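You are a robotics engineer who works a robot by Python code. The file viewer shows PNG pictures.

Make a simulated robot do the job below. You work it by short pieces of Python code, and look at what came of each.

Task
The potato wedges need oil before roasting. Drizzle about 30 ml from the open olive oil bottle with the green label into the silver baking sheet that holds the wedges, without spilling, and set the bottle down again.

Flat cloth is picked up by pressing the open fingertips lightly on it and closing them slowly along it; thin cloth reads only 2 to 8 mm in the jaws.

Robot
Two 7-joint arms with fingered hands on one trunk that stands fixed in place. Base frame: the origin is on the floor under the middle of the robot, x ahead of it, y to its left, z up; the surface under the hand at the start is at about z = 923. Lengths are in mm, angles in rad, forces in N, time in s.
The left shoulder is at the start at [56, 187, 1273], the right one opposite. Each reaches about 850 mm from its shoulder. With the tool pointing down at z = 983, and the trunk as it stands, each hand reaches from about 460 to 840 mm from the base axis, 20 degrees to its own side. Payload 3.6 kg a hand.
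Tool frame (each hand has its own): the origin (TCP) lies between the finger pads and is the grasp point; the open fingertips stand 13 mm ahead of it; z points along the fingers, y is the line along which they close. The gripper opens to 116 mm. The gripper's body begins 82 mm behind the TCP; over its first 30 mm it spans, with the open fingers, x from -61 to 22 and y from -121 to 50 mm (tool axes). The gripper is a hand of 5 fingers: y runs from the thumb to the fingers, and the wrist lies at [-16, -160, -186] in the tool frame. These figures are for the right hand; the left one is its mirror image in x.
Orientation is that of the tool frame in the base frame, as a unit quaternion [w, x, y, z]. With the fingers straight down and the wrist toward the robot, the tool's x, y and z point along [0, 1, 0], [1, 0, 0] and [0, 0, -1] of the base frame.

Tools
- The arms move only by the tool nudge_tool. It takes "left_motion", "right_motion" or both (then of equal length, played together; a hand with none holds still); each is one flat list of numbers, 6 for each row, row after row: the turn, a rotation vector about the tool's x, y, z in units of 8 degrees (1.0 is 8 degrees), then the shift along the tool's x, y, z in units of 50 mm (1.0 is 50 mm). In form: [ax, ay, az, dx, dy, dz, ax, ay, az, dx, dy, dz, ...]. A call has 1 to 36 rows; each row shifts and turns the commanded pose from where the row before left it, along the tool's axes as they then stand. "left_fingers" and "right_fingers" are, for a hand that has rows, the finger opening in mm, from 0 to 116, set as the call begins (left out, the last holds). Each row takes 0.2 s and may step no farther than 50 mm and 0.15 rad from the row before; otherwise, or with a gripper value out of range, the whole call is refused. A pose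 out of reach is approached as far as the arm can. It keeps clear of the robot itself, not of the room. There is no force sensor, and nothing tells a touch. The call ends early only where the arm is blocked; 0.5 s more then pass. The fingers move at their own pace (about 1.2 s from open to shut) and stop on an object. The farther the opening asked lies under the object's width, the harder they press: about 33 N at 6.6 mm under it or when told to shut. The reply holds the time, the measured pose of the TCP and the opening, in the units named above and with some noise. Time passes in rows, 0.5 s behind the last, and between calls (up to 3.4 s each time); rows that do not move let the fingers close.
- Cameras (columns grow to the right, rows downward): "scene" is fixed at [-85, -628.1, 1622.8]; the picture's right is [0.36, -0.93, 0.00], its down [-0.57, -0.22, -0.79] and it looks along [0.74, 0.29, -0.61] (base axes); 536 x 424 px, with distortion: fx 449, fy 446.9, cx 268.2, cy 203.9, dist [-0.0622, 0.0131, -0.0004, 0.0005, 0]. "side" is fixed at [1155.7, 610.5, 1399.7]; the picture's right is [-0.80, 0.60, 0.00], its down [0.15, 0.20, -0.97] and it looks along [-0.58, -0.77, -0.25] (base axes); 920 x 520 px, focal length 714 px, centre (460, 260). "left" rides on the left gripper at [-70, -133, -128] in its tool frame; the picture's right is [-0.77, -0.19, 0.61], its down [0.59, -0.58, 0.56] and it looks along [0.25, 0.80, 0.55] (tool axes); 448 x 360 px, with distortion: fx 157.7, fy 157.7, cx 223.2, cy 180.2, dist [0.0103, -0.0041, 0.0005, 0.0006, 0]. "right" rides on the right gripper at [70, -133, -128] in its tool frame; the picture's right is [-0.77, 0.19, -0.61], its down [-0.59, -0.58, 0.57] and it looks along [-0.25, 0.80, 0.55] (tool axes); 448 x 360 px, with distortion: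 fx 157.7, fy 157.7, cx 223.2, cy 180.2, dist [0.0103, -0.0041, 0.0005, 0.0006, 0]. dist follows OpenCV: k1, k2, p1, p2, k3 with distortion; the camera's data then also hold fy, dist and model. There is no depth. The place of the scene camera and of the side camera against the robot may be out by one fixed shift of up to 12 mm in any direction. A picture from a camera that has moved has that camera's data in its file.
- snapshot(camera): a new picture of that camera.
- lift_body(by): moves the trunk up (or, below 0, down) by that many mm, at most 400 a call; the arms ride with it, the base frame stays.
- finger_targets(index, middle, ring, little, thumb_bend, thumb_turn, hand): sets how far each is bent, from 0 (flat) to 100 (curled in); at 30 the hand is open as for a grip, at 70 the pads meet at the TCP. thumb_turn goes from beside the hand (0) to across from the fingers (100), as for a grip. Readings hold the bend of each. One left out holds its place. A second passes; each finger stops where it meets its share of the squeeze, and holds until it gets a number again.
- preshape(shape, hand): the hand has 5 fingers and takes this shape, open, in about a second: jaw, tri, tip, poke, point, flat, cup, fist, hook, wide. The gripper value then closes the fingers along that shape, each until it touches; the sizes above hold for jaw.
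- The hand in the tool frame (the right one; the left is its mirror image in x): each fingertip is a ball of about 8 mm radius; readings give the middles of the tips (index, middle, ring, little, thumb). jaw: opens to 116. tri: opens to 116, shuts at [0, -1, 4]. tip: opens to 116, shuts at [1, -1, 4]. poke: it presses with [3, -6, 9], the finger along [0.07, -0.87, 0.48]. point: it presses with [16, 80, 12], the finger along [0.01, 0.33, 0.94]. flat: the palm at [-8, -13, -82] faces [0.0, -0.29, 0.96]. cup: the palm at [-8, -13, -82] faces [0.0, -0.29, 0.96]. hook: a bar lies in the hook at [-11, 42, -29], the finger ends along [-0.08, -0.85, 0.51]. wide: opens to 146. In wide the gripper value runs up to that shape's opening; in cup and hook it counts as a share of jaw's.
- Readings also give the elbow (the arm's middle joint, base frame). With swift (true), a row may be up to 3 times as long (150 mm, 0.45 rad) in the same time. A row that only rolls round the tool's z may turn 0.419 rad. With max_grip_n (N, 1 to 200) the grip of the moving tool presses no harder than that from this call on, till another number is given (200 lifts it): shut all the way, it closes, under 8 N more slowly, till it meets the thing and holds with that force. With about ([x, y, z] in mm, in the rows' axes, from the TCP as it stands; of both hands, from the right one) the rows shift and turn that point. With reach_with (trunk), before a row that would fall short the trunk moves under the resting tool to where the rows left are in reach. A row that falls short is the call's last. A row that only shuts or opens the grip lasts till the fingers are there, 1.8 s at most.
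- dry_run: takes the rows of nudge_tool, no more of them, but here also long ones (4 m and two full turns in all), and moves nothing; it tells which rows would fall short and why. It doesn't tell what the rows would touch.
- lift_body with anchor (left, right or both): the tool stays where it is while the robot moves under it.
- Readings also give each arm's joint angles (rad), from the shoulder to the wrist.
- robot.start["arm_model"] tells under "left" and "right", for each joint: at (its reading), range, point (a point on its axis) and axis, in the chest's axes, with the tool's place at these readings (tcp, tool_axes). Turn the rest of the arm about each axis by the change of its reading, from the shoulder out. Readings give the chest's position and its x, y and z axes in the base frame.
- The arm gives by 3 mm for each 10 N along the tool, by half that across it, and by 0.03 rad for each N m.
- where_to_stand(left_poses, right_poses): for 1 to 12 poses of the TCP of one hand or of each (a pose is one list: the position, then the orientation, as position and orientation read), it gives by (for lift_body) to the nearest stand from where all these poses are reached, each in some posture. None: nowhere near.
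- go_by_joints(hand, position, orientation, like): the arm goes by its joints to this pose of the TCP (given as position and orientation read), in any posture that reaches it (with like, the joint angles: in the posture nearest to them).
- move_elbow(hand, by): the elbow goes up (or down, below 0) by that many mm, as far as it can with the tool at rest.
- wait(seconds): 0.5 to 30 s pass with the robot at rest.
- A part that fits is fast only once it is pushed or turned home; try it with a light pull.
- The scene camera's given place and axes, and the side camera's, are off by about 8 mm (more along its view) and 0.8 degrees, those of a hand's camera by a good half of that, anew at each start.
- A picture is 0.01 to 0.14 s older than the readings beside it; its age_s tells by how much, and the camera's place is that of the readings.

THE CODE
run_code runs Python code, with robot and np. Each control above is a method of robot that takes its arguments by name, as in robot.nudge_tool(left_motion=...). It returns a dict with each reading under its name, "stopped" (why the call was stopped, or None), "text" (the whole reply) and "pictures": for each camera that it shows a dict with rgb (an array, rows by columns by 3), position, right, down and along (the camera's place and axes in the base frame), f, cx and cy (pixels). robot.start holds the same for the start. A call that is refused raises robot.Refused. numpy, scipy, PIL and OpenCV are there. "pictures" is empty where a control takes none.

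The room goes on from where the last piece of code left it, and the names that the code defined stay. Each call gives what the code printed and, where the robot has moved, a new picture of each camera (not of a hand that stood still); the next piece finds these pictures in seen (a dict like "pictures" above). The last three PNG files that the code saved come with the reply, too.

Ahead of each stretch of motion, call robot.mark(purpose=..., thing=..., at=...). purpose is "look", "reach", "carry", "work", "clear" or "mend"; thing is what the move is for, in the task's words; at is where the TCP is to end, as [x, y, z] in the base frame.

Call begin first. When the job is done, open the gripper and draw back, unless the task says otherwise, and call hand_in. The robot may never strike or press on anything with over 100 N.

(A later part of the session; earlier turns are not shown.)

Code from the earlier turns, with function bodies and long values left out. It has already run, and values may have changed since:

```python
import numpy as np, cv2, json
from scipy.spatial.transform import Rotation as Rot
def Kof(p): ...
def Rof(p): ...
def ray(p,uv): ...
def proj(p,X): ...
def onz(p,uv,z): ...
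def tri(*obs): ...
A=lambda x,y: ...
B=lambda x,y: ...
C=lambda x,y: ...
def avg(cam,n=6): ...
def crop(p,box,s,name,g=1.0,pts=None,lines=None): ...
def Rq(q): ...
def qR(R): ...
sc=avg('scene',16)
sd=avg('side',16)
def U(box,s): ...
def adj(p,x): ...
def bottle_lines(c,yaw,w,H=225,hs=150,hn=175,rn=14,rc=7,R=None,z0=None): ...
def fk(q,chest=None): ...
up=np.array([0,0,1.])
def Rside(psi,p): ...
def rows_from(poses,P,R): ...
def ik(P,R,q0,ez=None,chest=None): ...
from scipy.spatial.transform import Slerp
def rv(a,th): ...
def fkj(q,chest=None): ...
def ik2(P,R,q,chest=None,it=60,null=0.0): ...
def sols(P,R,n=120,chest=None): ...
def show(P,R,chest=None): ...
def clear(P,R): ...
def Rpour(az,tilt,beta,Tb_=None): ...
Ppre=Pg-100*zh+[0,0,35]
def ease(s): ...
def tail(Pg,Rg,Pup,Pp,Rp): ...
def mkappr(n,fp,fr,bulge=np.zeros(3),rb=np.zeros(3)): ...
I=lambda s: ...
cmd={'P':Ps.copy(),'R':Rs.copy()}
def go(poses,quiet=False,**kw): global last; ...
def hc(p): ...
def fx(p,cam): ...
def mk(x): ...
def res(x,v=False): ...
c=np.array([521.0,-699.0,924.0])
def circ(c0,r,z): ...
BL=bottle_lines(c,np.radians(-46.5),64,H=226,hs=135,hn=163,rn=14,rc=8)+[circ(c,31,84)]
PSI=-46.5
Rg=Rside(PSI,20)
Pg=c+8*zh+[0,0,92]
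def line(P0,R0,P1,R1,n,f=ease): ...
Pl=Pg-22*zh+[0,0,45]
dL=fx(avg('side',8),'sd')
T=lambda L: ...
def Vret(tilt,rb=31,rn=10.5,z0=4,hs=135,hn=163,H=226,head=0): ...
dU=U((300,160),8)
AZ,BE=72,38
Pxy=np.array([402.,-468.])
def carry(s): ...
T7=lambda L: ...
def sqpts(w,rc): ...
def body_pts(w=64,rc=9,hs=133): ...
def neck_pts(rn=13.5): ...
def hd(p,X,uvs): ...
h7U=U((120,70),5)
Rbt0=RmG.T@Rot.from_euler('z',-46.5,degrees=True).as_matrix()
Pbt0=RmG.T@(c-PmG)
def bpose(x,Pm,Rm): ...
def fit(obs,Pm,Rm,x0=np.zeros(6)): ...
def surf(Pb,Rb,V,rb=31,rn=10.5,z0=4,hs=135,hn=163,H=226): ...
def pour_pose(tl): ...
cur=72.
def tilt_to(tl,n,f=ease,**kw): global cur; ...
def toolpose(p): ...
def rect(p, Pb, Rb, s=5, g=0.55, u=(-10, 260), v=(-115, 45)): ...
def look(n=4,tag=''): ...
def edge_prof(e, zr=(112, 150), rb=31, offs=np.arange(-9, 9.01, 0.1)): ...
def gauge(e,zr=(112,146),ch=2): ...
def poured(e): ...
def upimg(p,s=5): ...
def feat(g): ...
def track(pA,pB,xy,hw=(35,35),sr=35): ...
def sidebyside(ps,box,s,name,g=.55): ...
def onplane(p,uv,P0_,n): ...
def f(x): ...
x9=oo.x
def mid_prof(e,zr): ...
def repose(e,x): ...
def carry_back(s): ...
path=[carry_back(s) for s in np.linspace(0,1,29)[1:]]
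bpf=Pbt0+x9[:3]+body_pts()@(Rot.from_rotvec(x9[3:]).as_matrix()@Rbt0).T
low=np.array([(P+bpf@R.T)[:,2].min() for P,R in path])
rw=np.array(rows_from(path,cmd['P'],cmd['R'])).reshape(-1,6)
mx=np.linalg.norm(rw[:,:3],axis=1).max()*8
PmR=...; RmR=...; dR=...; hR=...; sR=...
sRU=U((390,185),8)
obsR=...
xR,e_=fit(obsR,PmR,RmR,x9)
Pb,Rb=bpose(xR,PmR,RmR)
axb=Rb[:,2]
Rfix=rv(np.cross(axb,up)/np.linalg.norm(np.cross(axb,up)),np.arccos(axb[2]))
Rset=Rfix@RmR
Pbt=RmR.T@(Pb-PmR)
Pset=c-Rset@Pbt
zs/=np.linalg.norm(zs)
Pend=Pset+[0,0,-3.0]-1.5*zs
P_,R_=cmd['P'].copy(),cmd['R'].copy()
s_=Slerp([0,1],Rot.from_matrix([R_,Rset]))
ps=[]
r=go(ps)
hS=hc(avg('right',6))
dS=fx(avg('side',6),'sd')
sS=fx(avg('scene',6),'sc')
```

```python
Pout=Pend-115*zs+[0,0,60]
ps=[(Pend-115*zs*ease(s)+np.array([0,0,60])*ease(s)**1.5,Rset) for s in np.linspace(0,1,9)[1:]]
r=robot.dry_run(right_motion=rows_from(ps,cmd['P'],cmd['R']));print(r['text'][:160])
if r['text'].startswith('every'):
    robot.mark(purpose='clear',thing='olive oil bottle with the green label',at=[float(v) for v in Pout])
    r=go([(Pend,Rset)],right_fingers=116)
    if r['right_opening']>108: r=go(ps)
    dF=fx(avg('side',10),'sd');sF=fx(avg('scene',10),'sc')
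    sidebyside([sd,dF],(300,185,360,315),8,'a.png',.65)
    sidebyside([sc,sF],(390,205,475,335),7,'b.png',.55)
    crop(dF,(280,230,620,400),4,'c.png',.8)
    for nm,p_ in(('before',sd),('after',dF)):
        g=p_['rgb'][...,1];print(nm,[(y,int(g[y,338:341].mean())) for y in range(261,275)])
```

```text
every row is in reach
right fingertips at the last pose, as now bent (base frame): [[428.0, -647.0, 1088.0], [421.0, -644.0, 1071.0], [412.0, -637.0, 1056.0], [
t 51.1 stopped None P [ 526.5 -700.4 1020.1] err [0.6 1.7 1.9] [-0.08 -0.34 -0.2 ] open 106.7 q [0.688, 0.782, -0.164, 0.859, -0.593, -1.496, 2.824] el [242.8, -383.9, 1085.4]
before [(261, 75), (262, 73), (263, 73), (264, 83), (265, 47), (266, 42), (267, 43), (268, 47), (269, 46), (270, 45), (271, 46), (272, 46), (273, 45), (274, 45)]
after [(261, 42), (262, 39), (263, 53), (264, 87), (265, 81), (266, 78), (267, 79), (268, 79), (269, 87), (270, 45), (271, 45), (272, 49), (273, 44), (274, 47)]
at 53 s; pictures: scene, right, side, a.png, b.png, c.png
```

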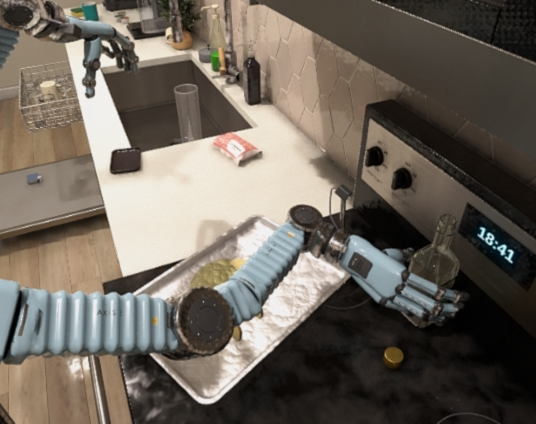

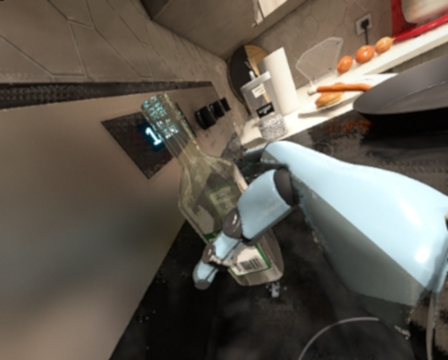

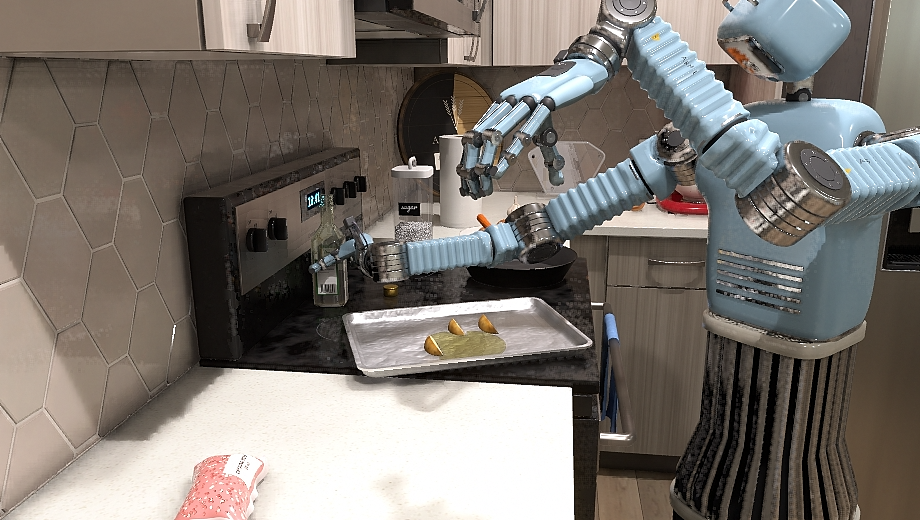

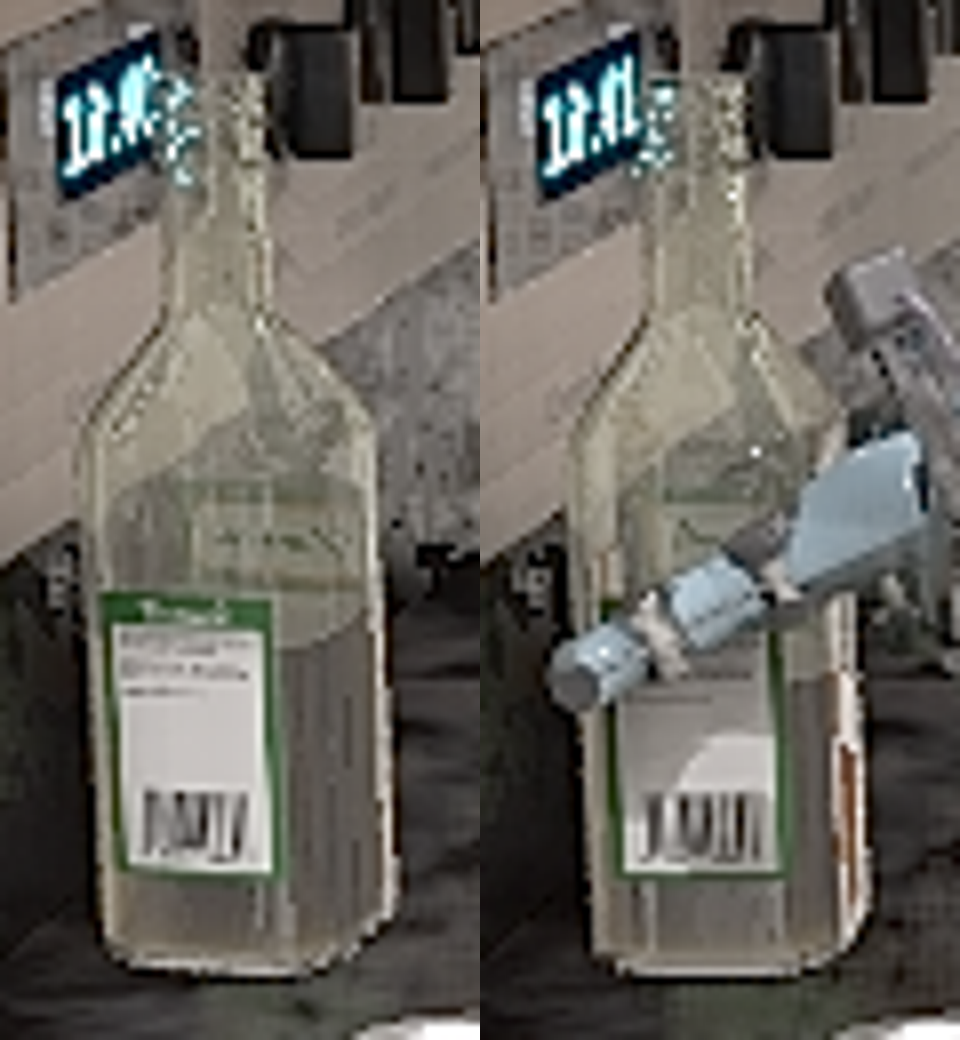

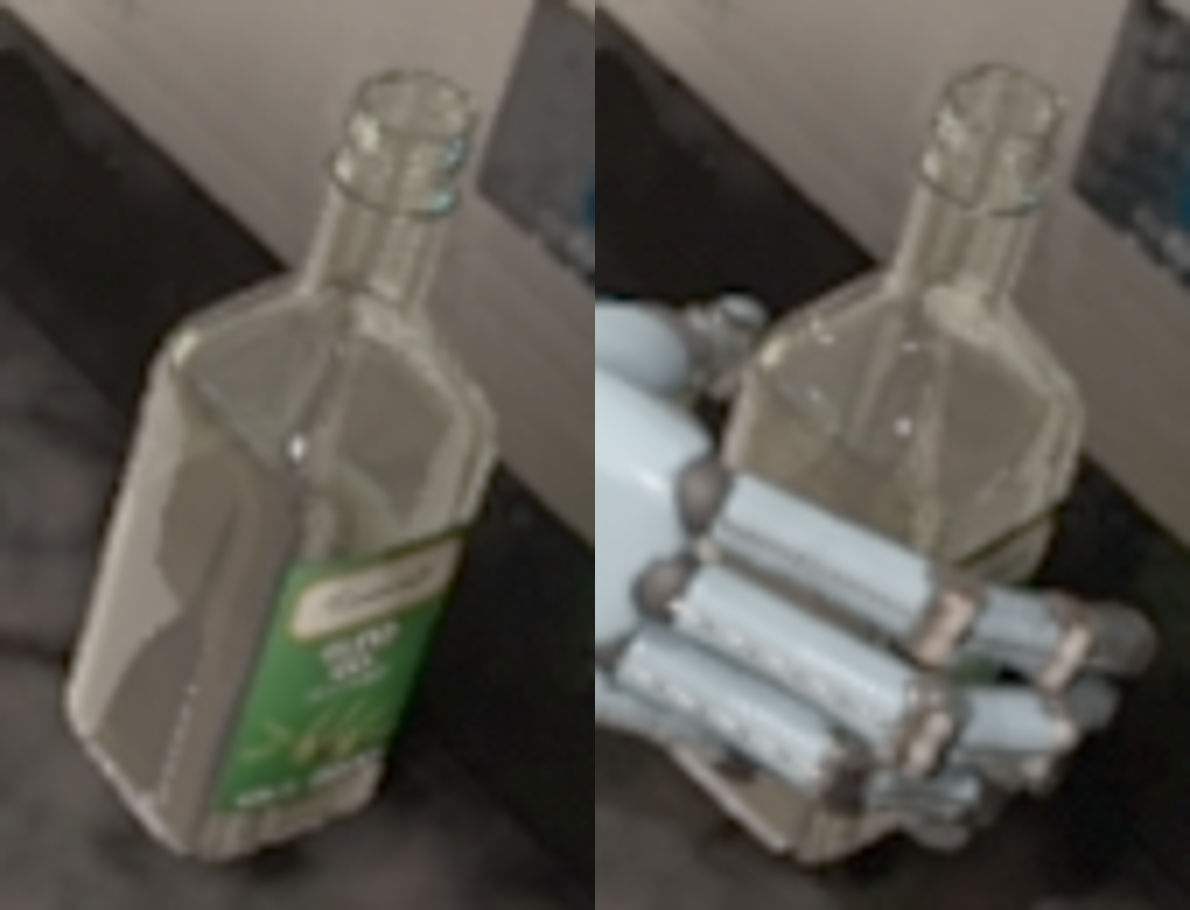

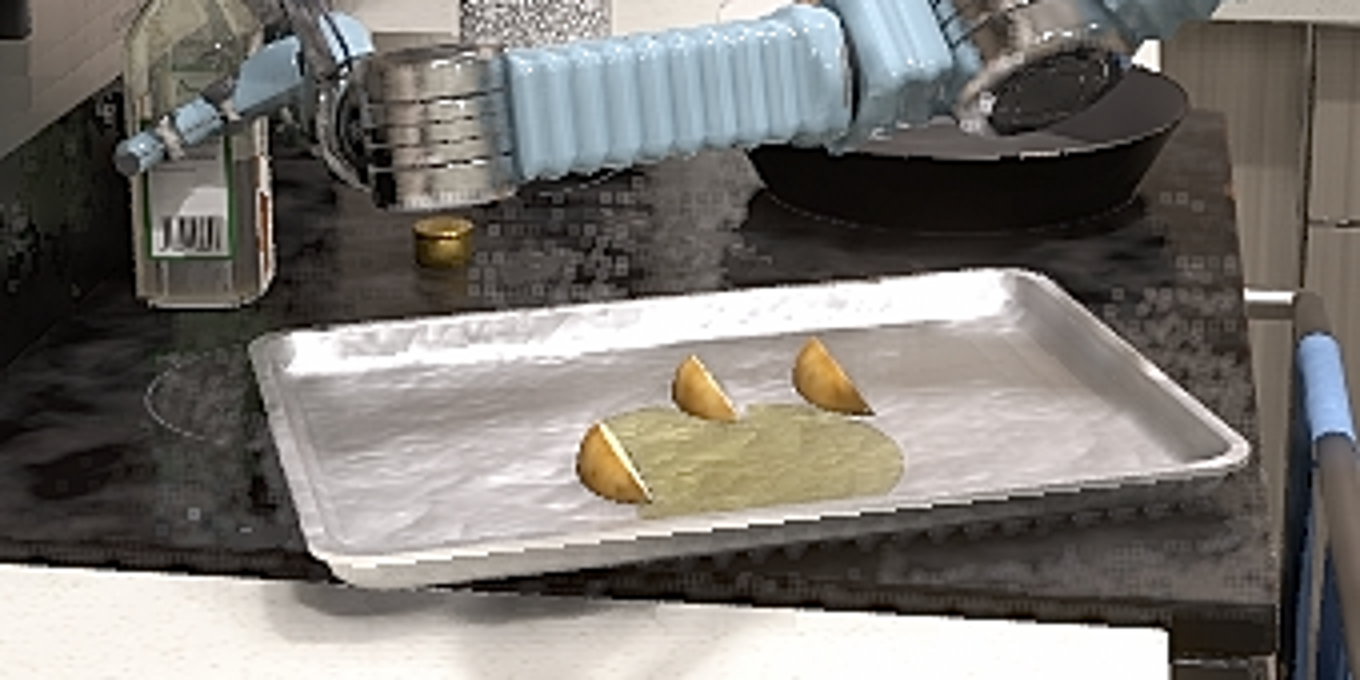

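```python
robot.mark(purpose='clear',thing='olive oil bottle with the green label',at=[float(v) for v in Pout])
r=go(ps)
dF=fx(avg('side',8),'sd');sF=fx(avg('scene',8),'sc')
sidebyside([sd,dF],(300,185,360,315),8,'a.png',.65)
sidebyside([sc,sF],(370,205,475,375),5,'b.png',.55)
for nm,p_ in(('before',sd),('after',dF)):
    g=p_['rgb'][...,1];print(nm,[[int(240+np.argmin(np.diff(g[258:276,x]))+18) for x in range(336,344)]])
```

```text
t 54.5 stopped None P [ 446.2 -615.7 1077.9] err [-2.   1.7 -0.3] [ 0.11 -0.14 -0.16] open 106.7 q [0.382, 0.658, 0.108, 1.653, -0.805, -1.829, 2.414] el [170.9, -375.5, 1017.8]
before [[265, 265, 265, 264, 264, 263, 263, 262]]
after [[262, 262, 269, 269, 269, 269, 269, 268]]
at 56 s; pictures: scene, right, side, a.png, b.png
```

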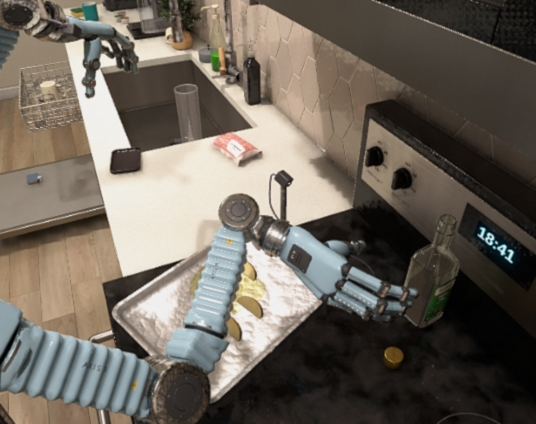

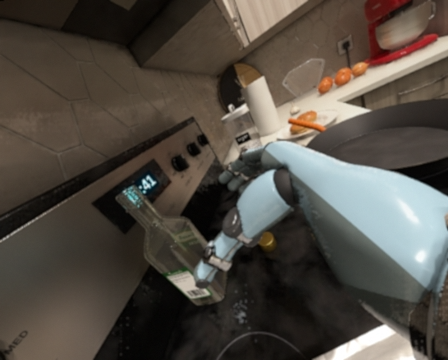

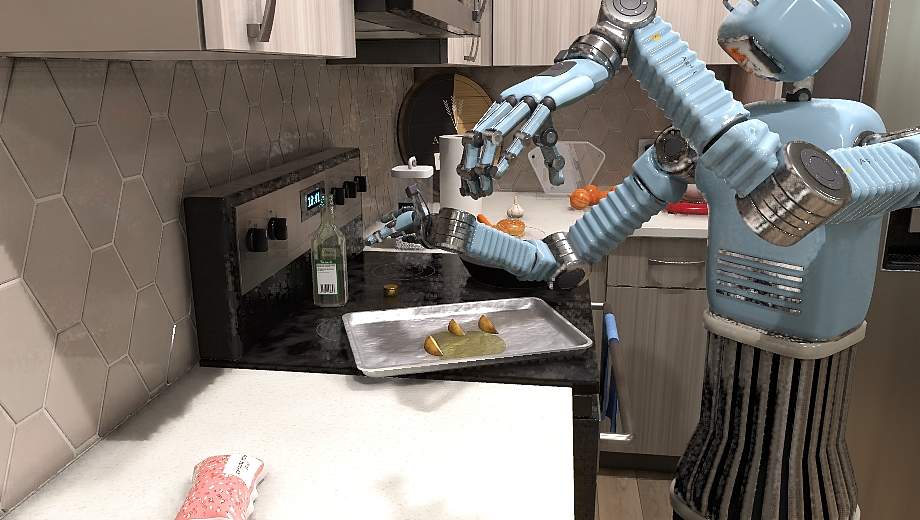

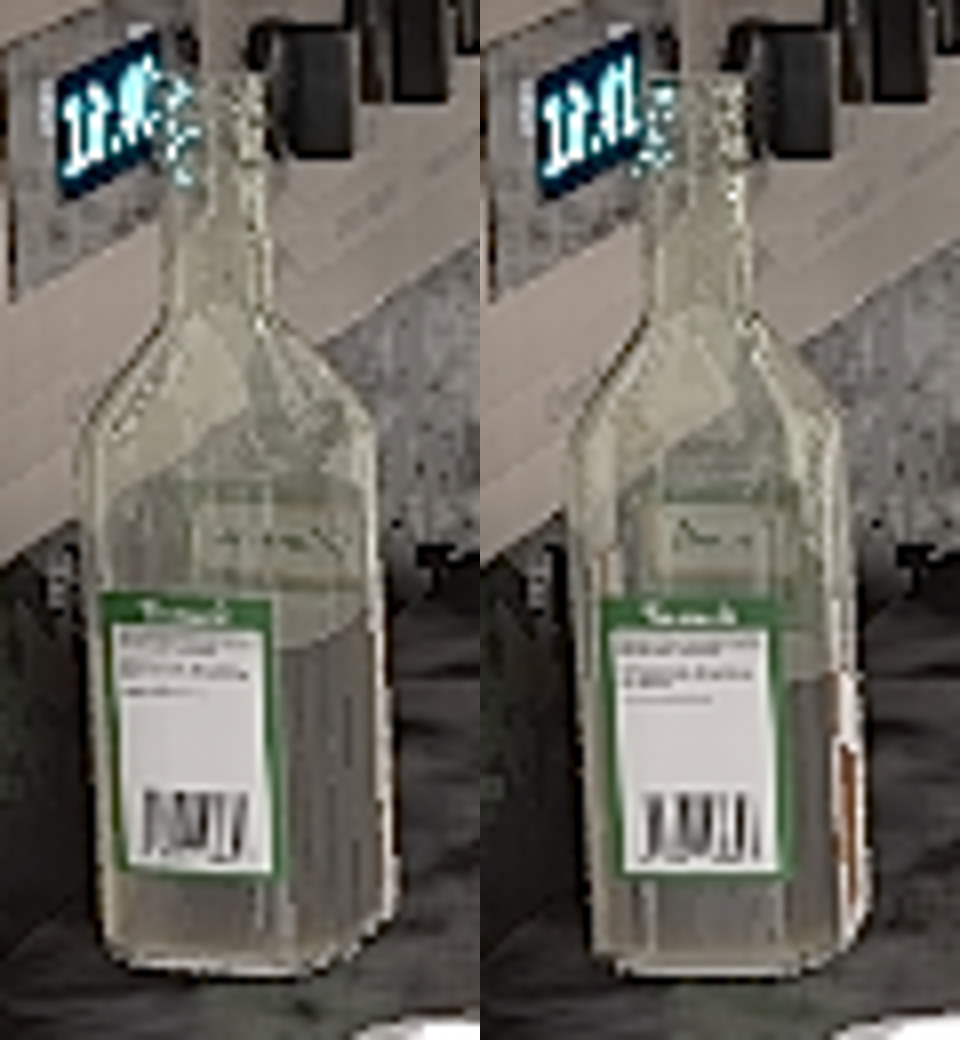

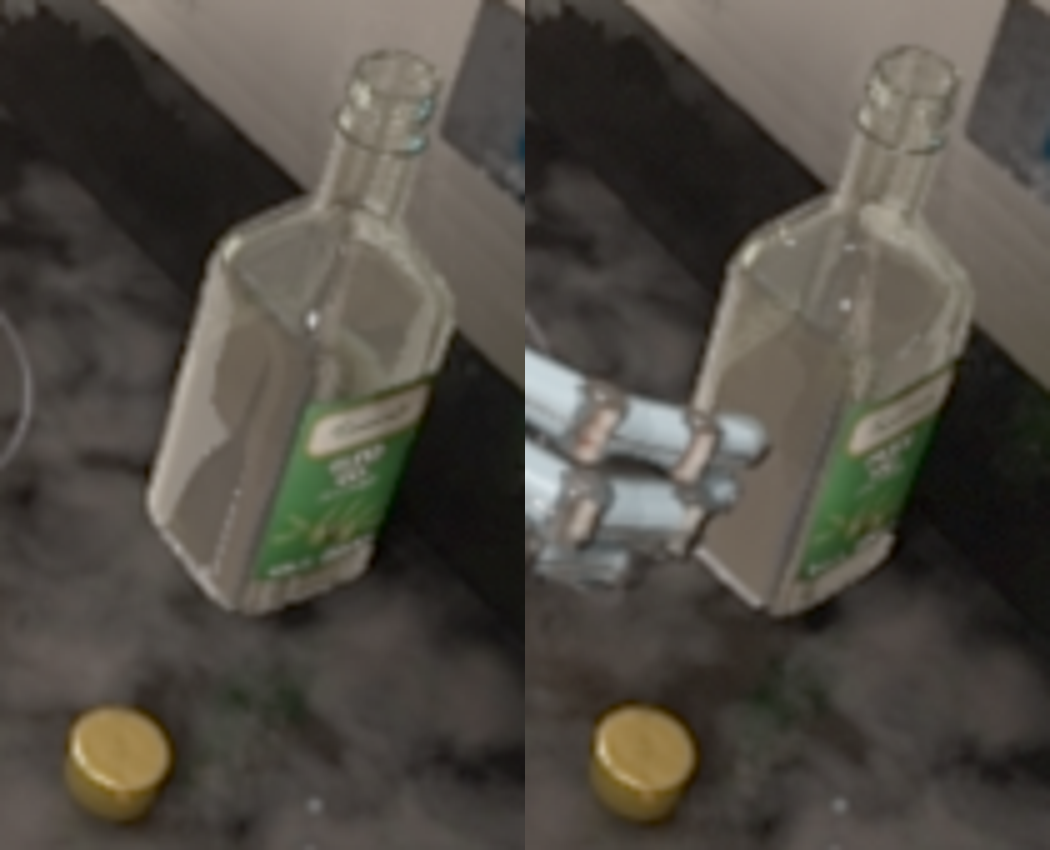

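Request:
hand_in()

```text
Handed in.
```

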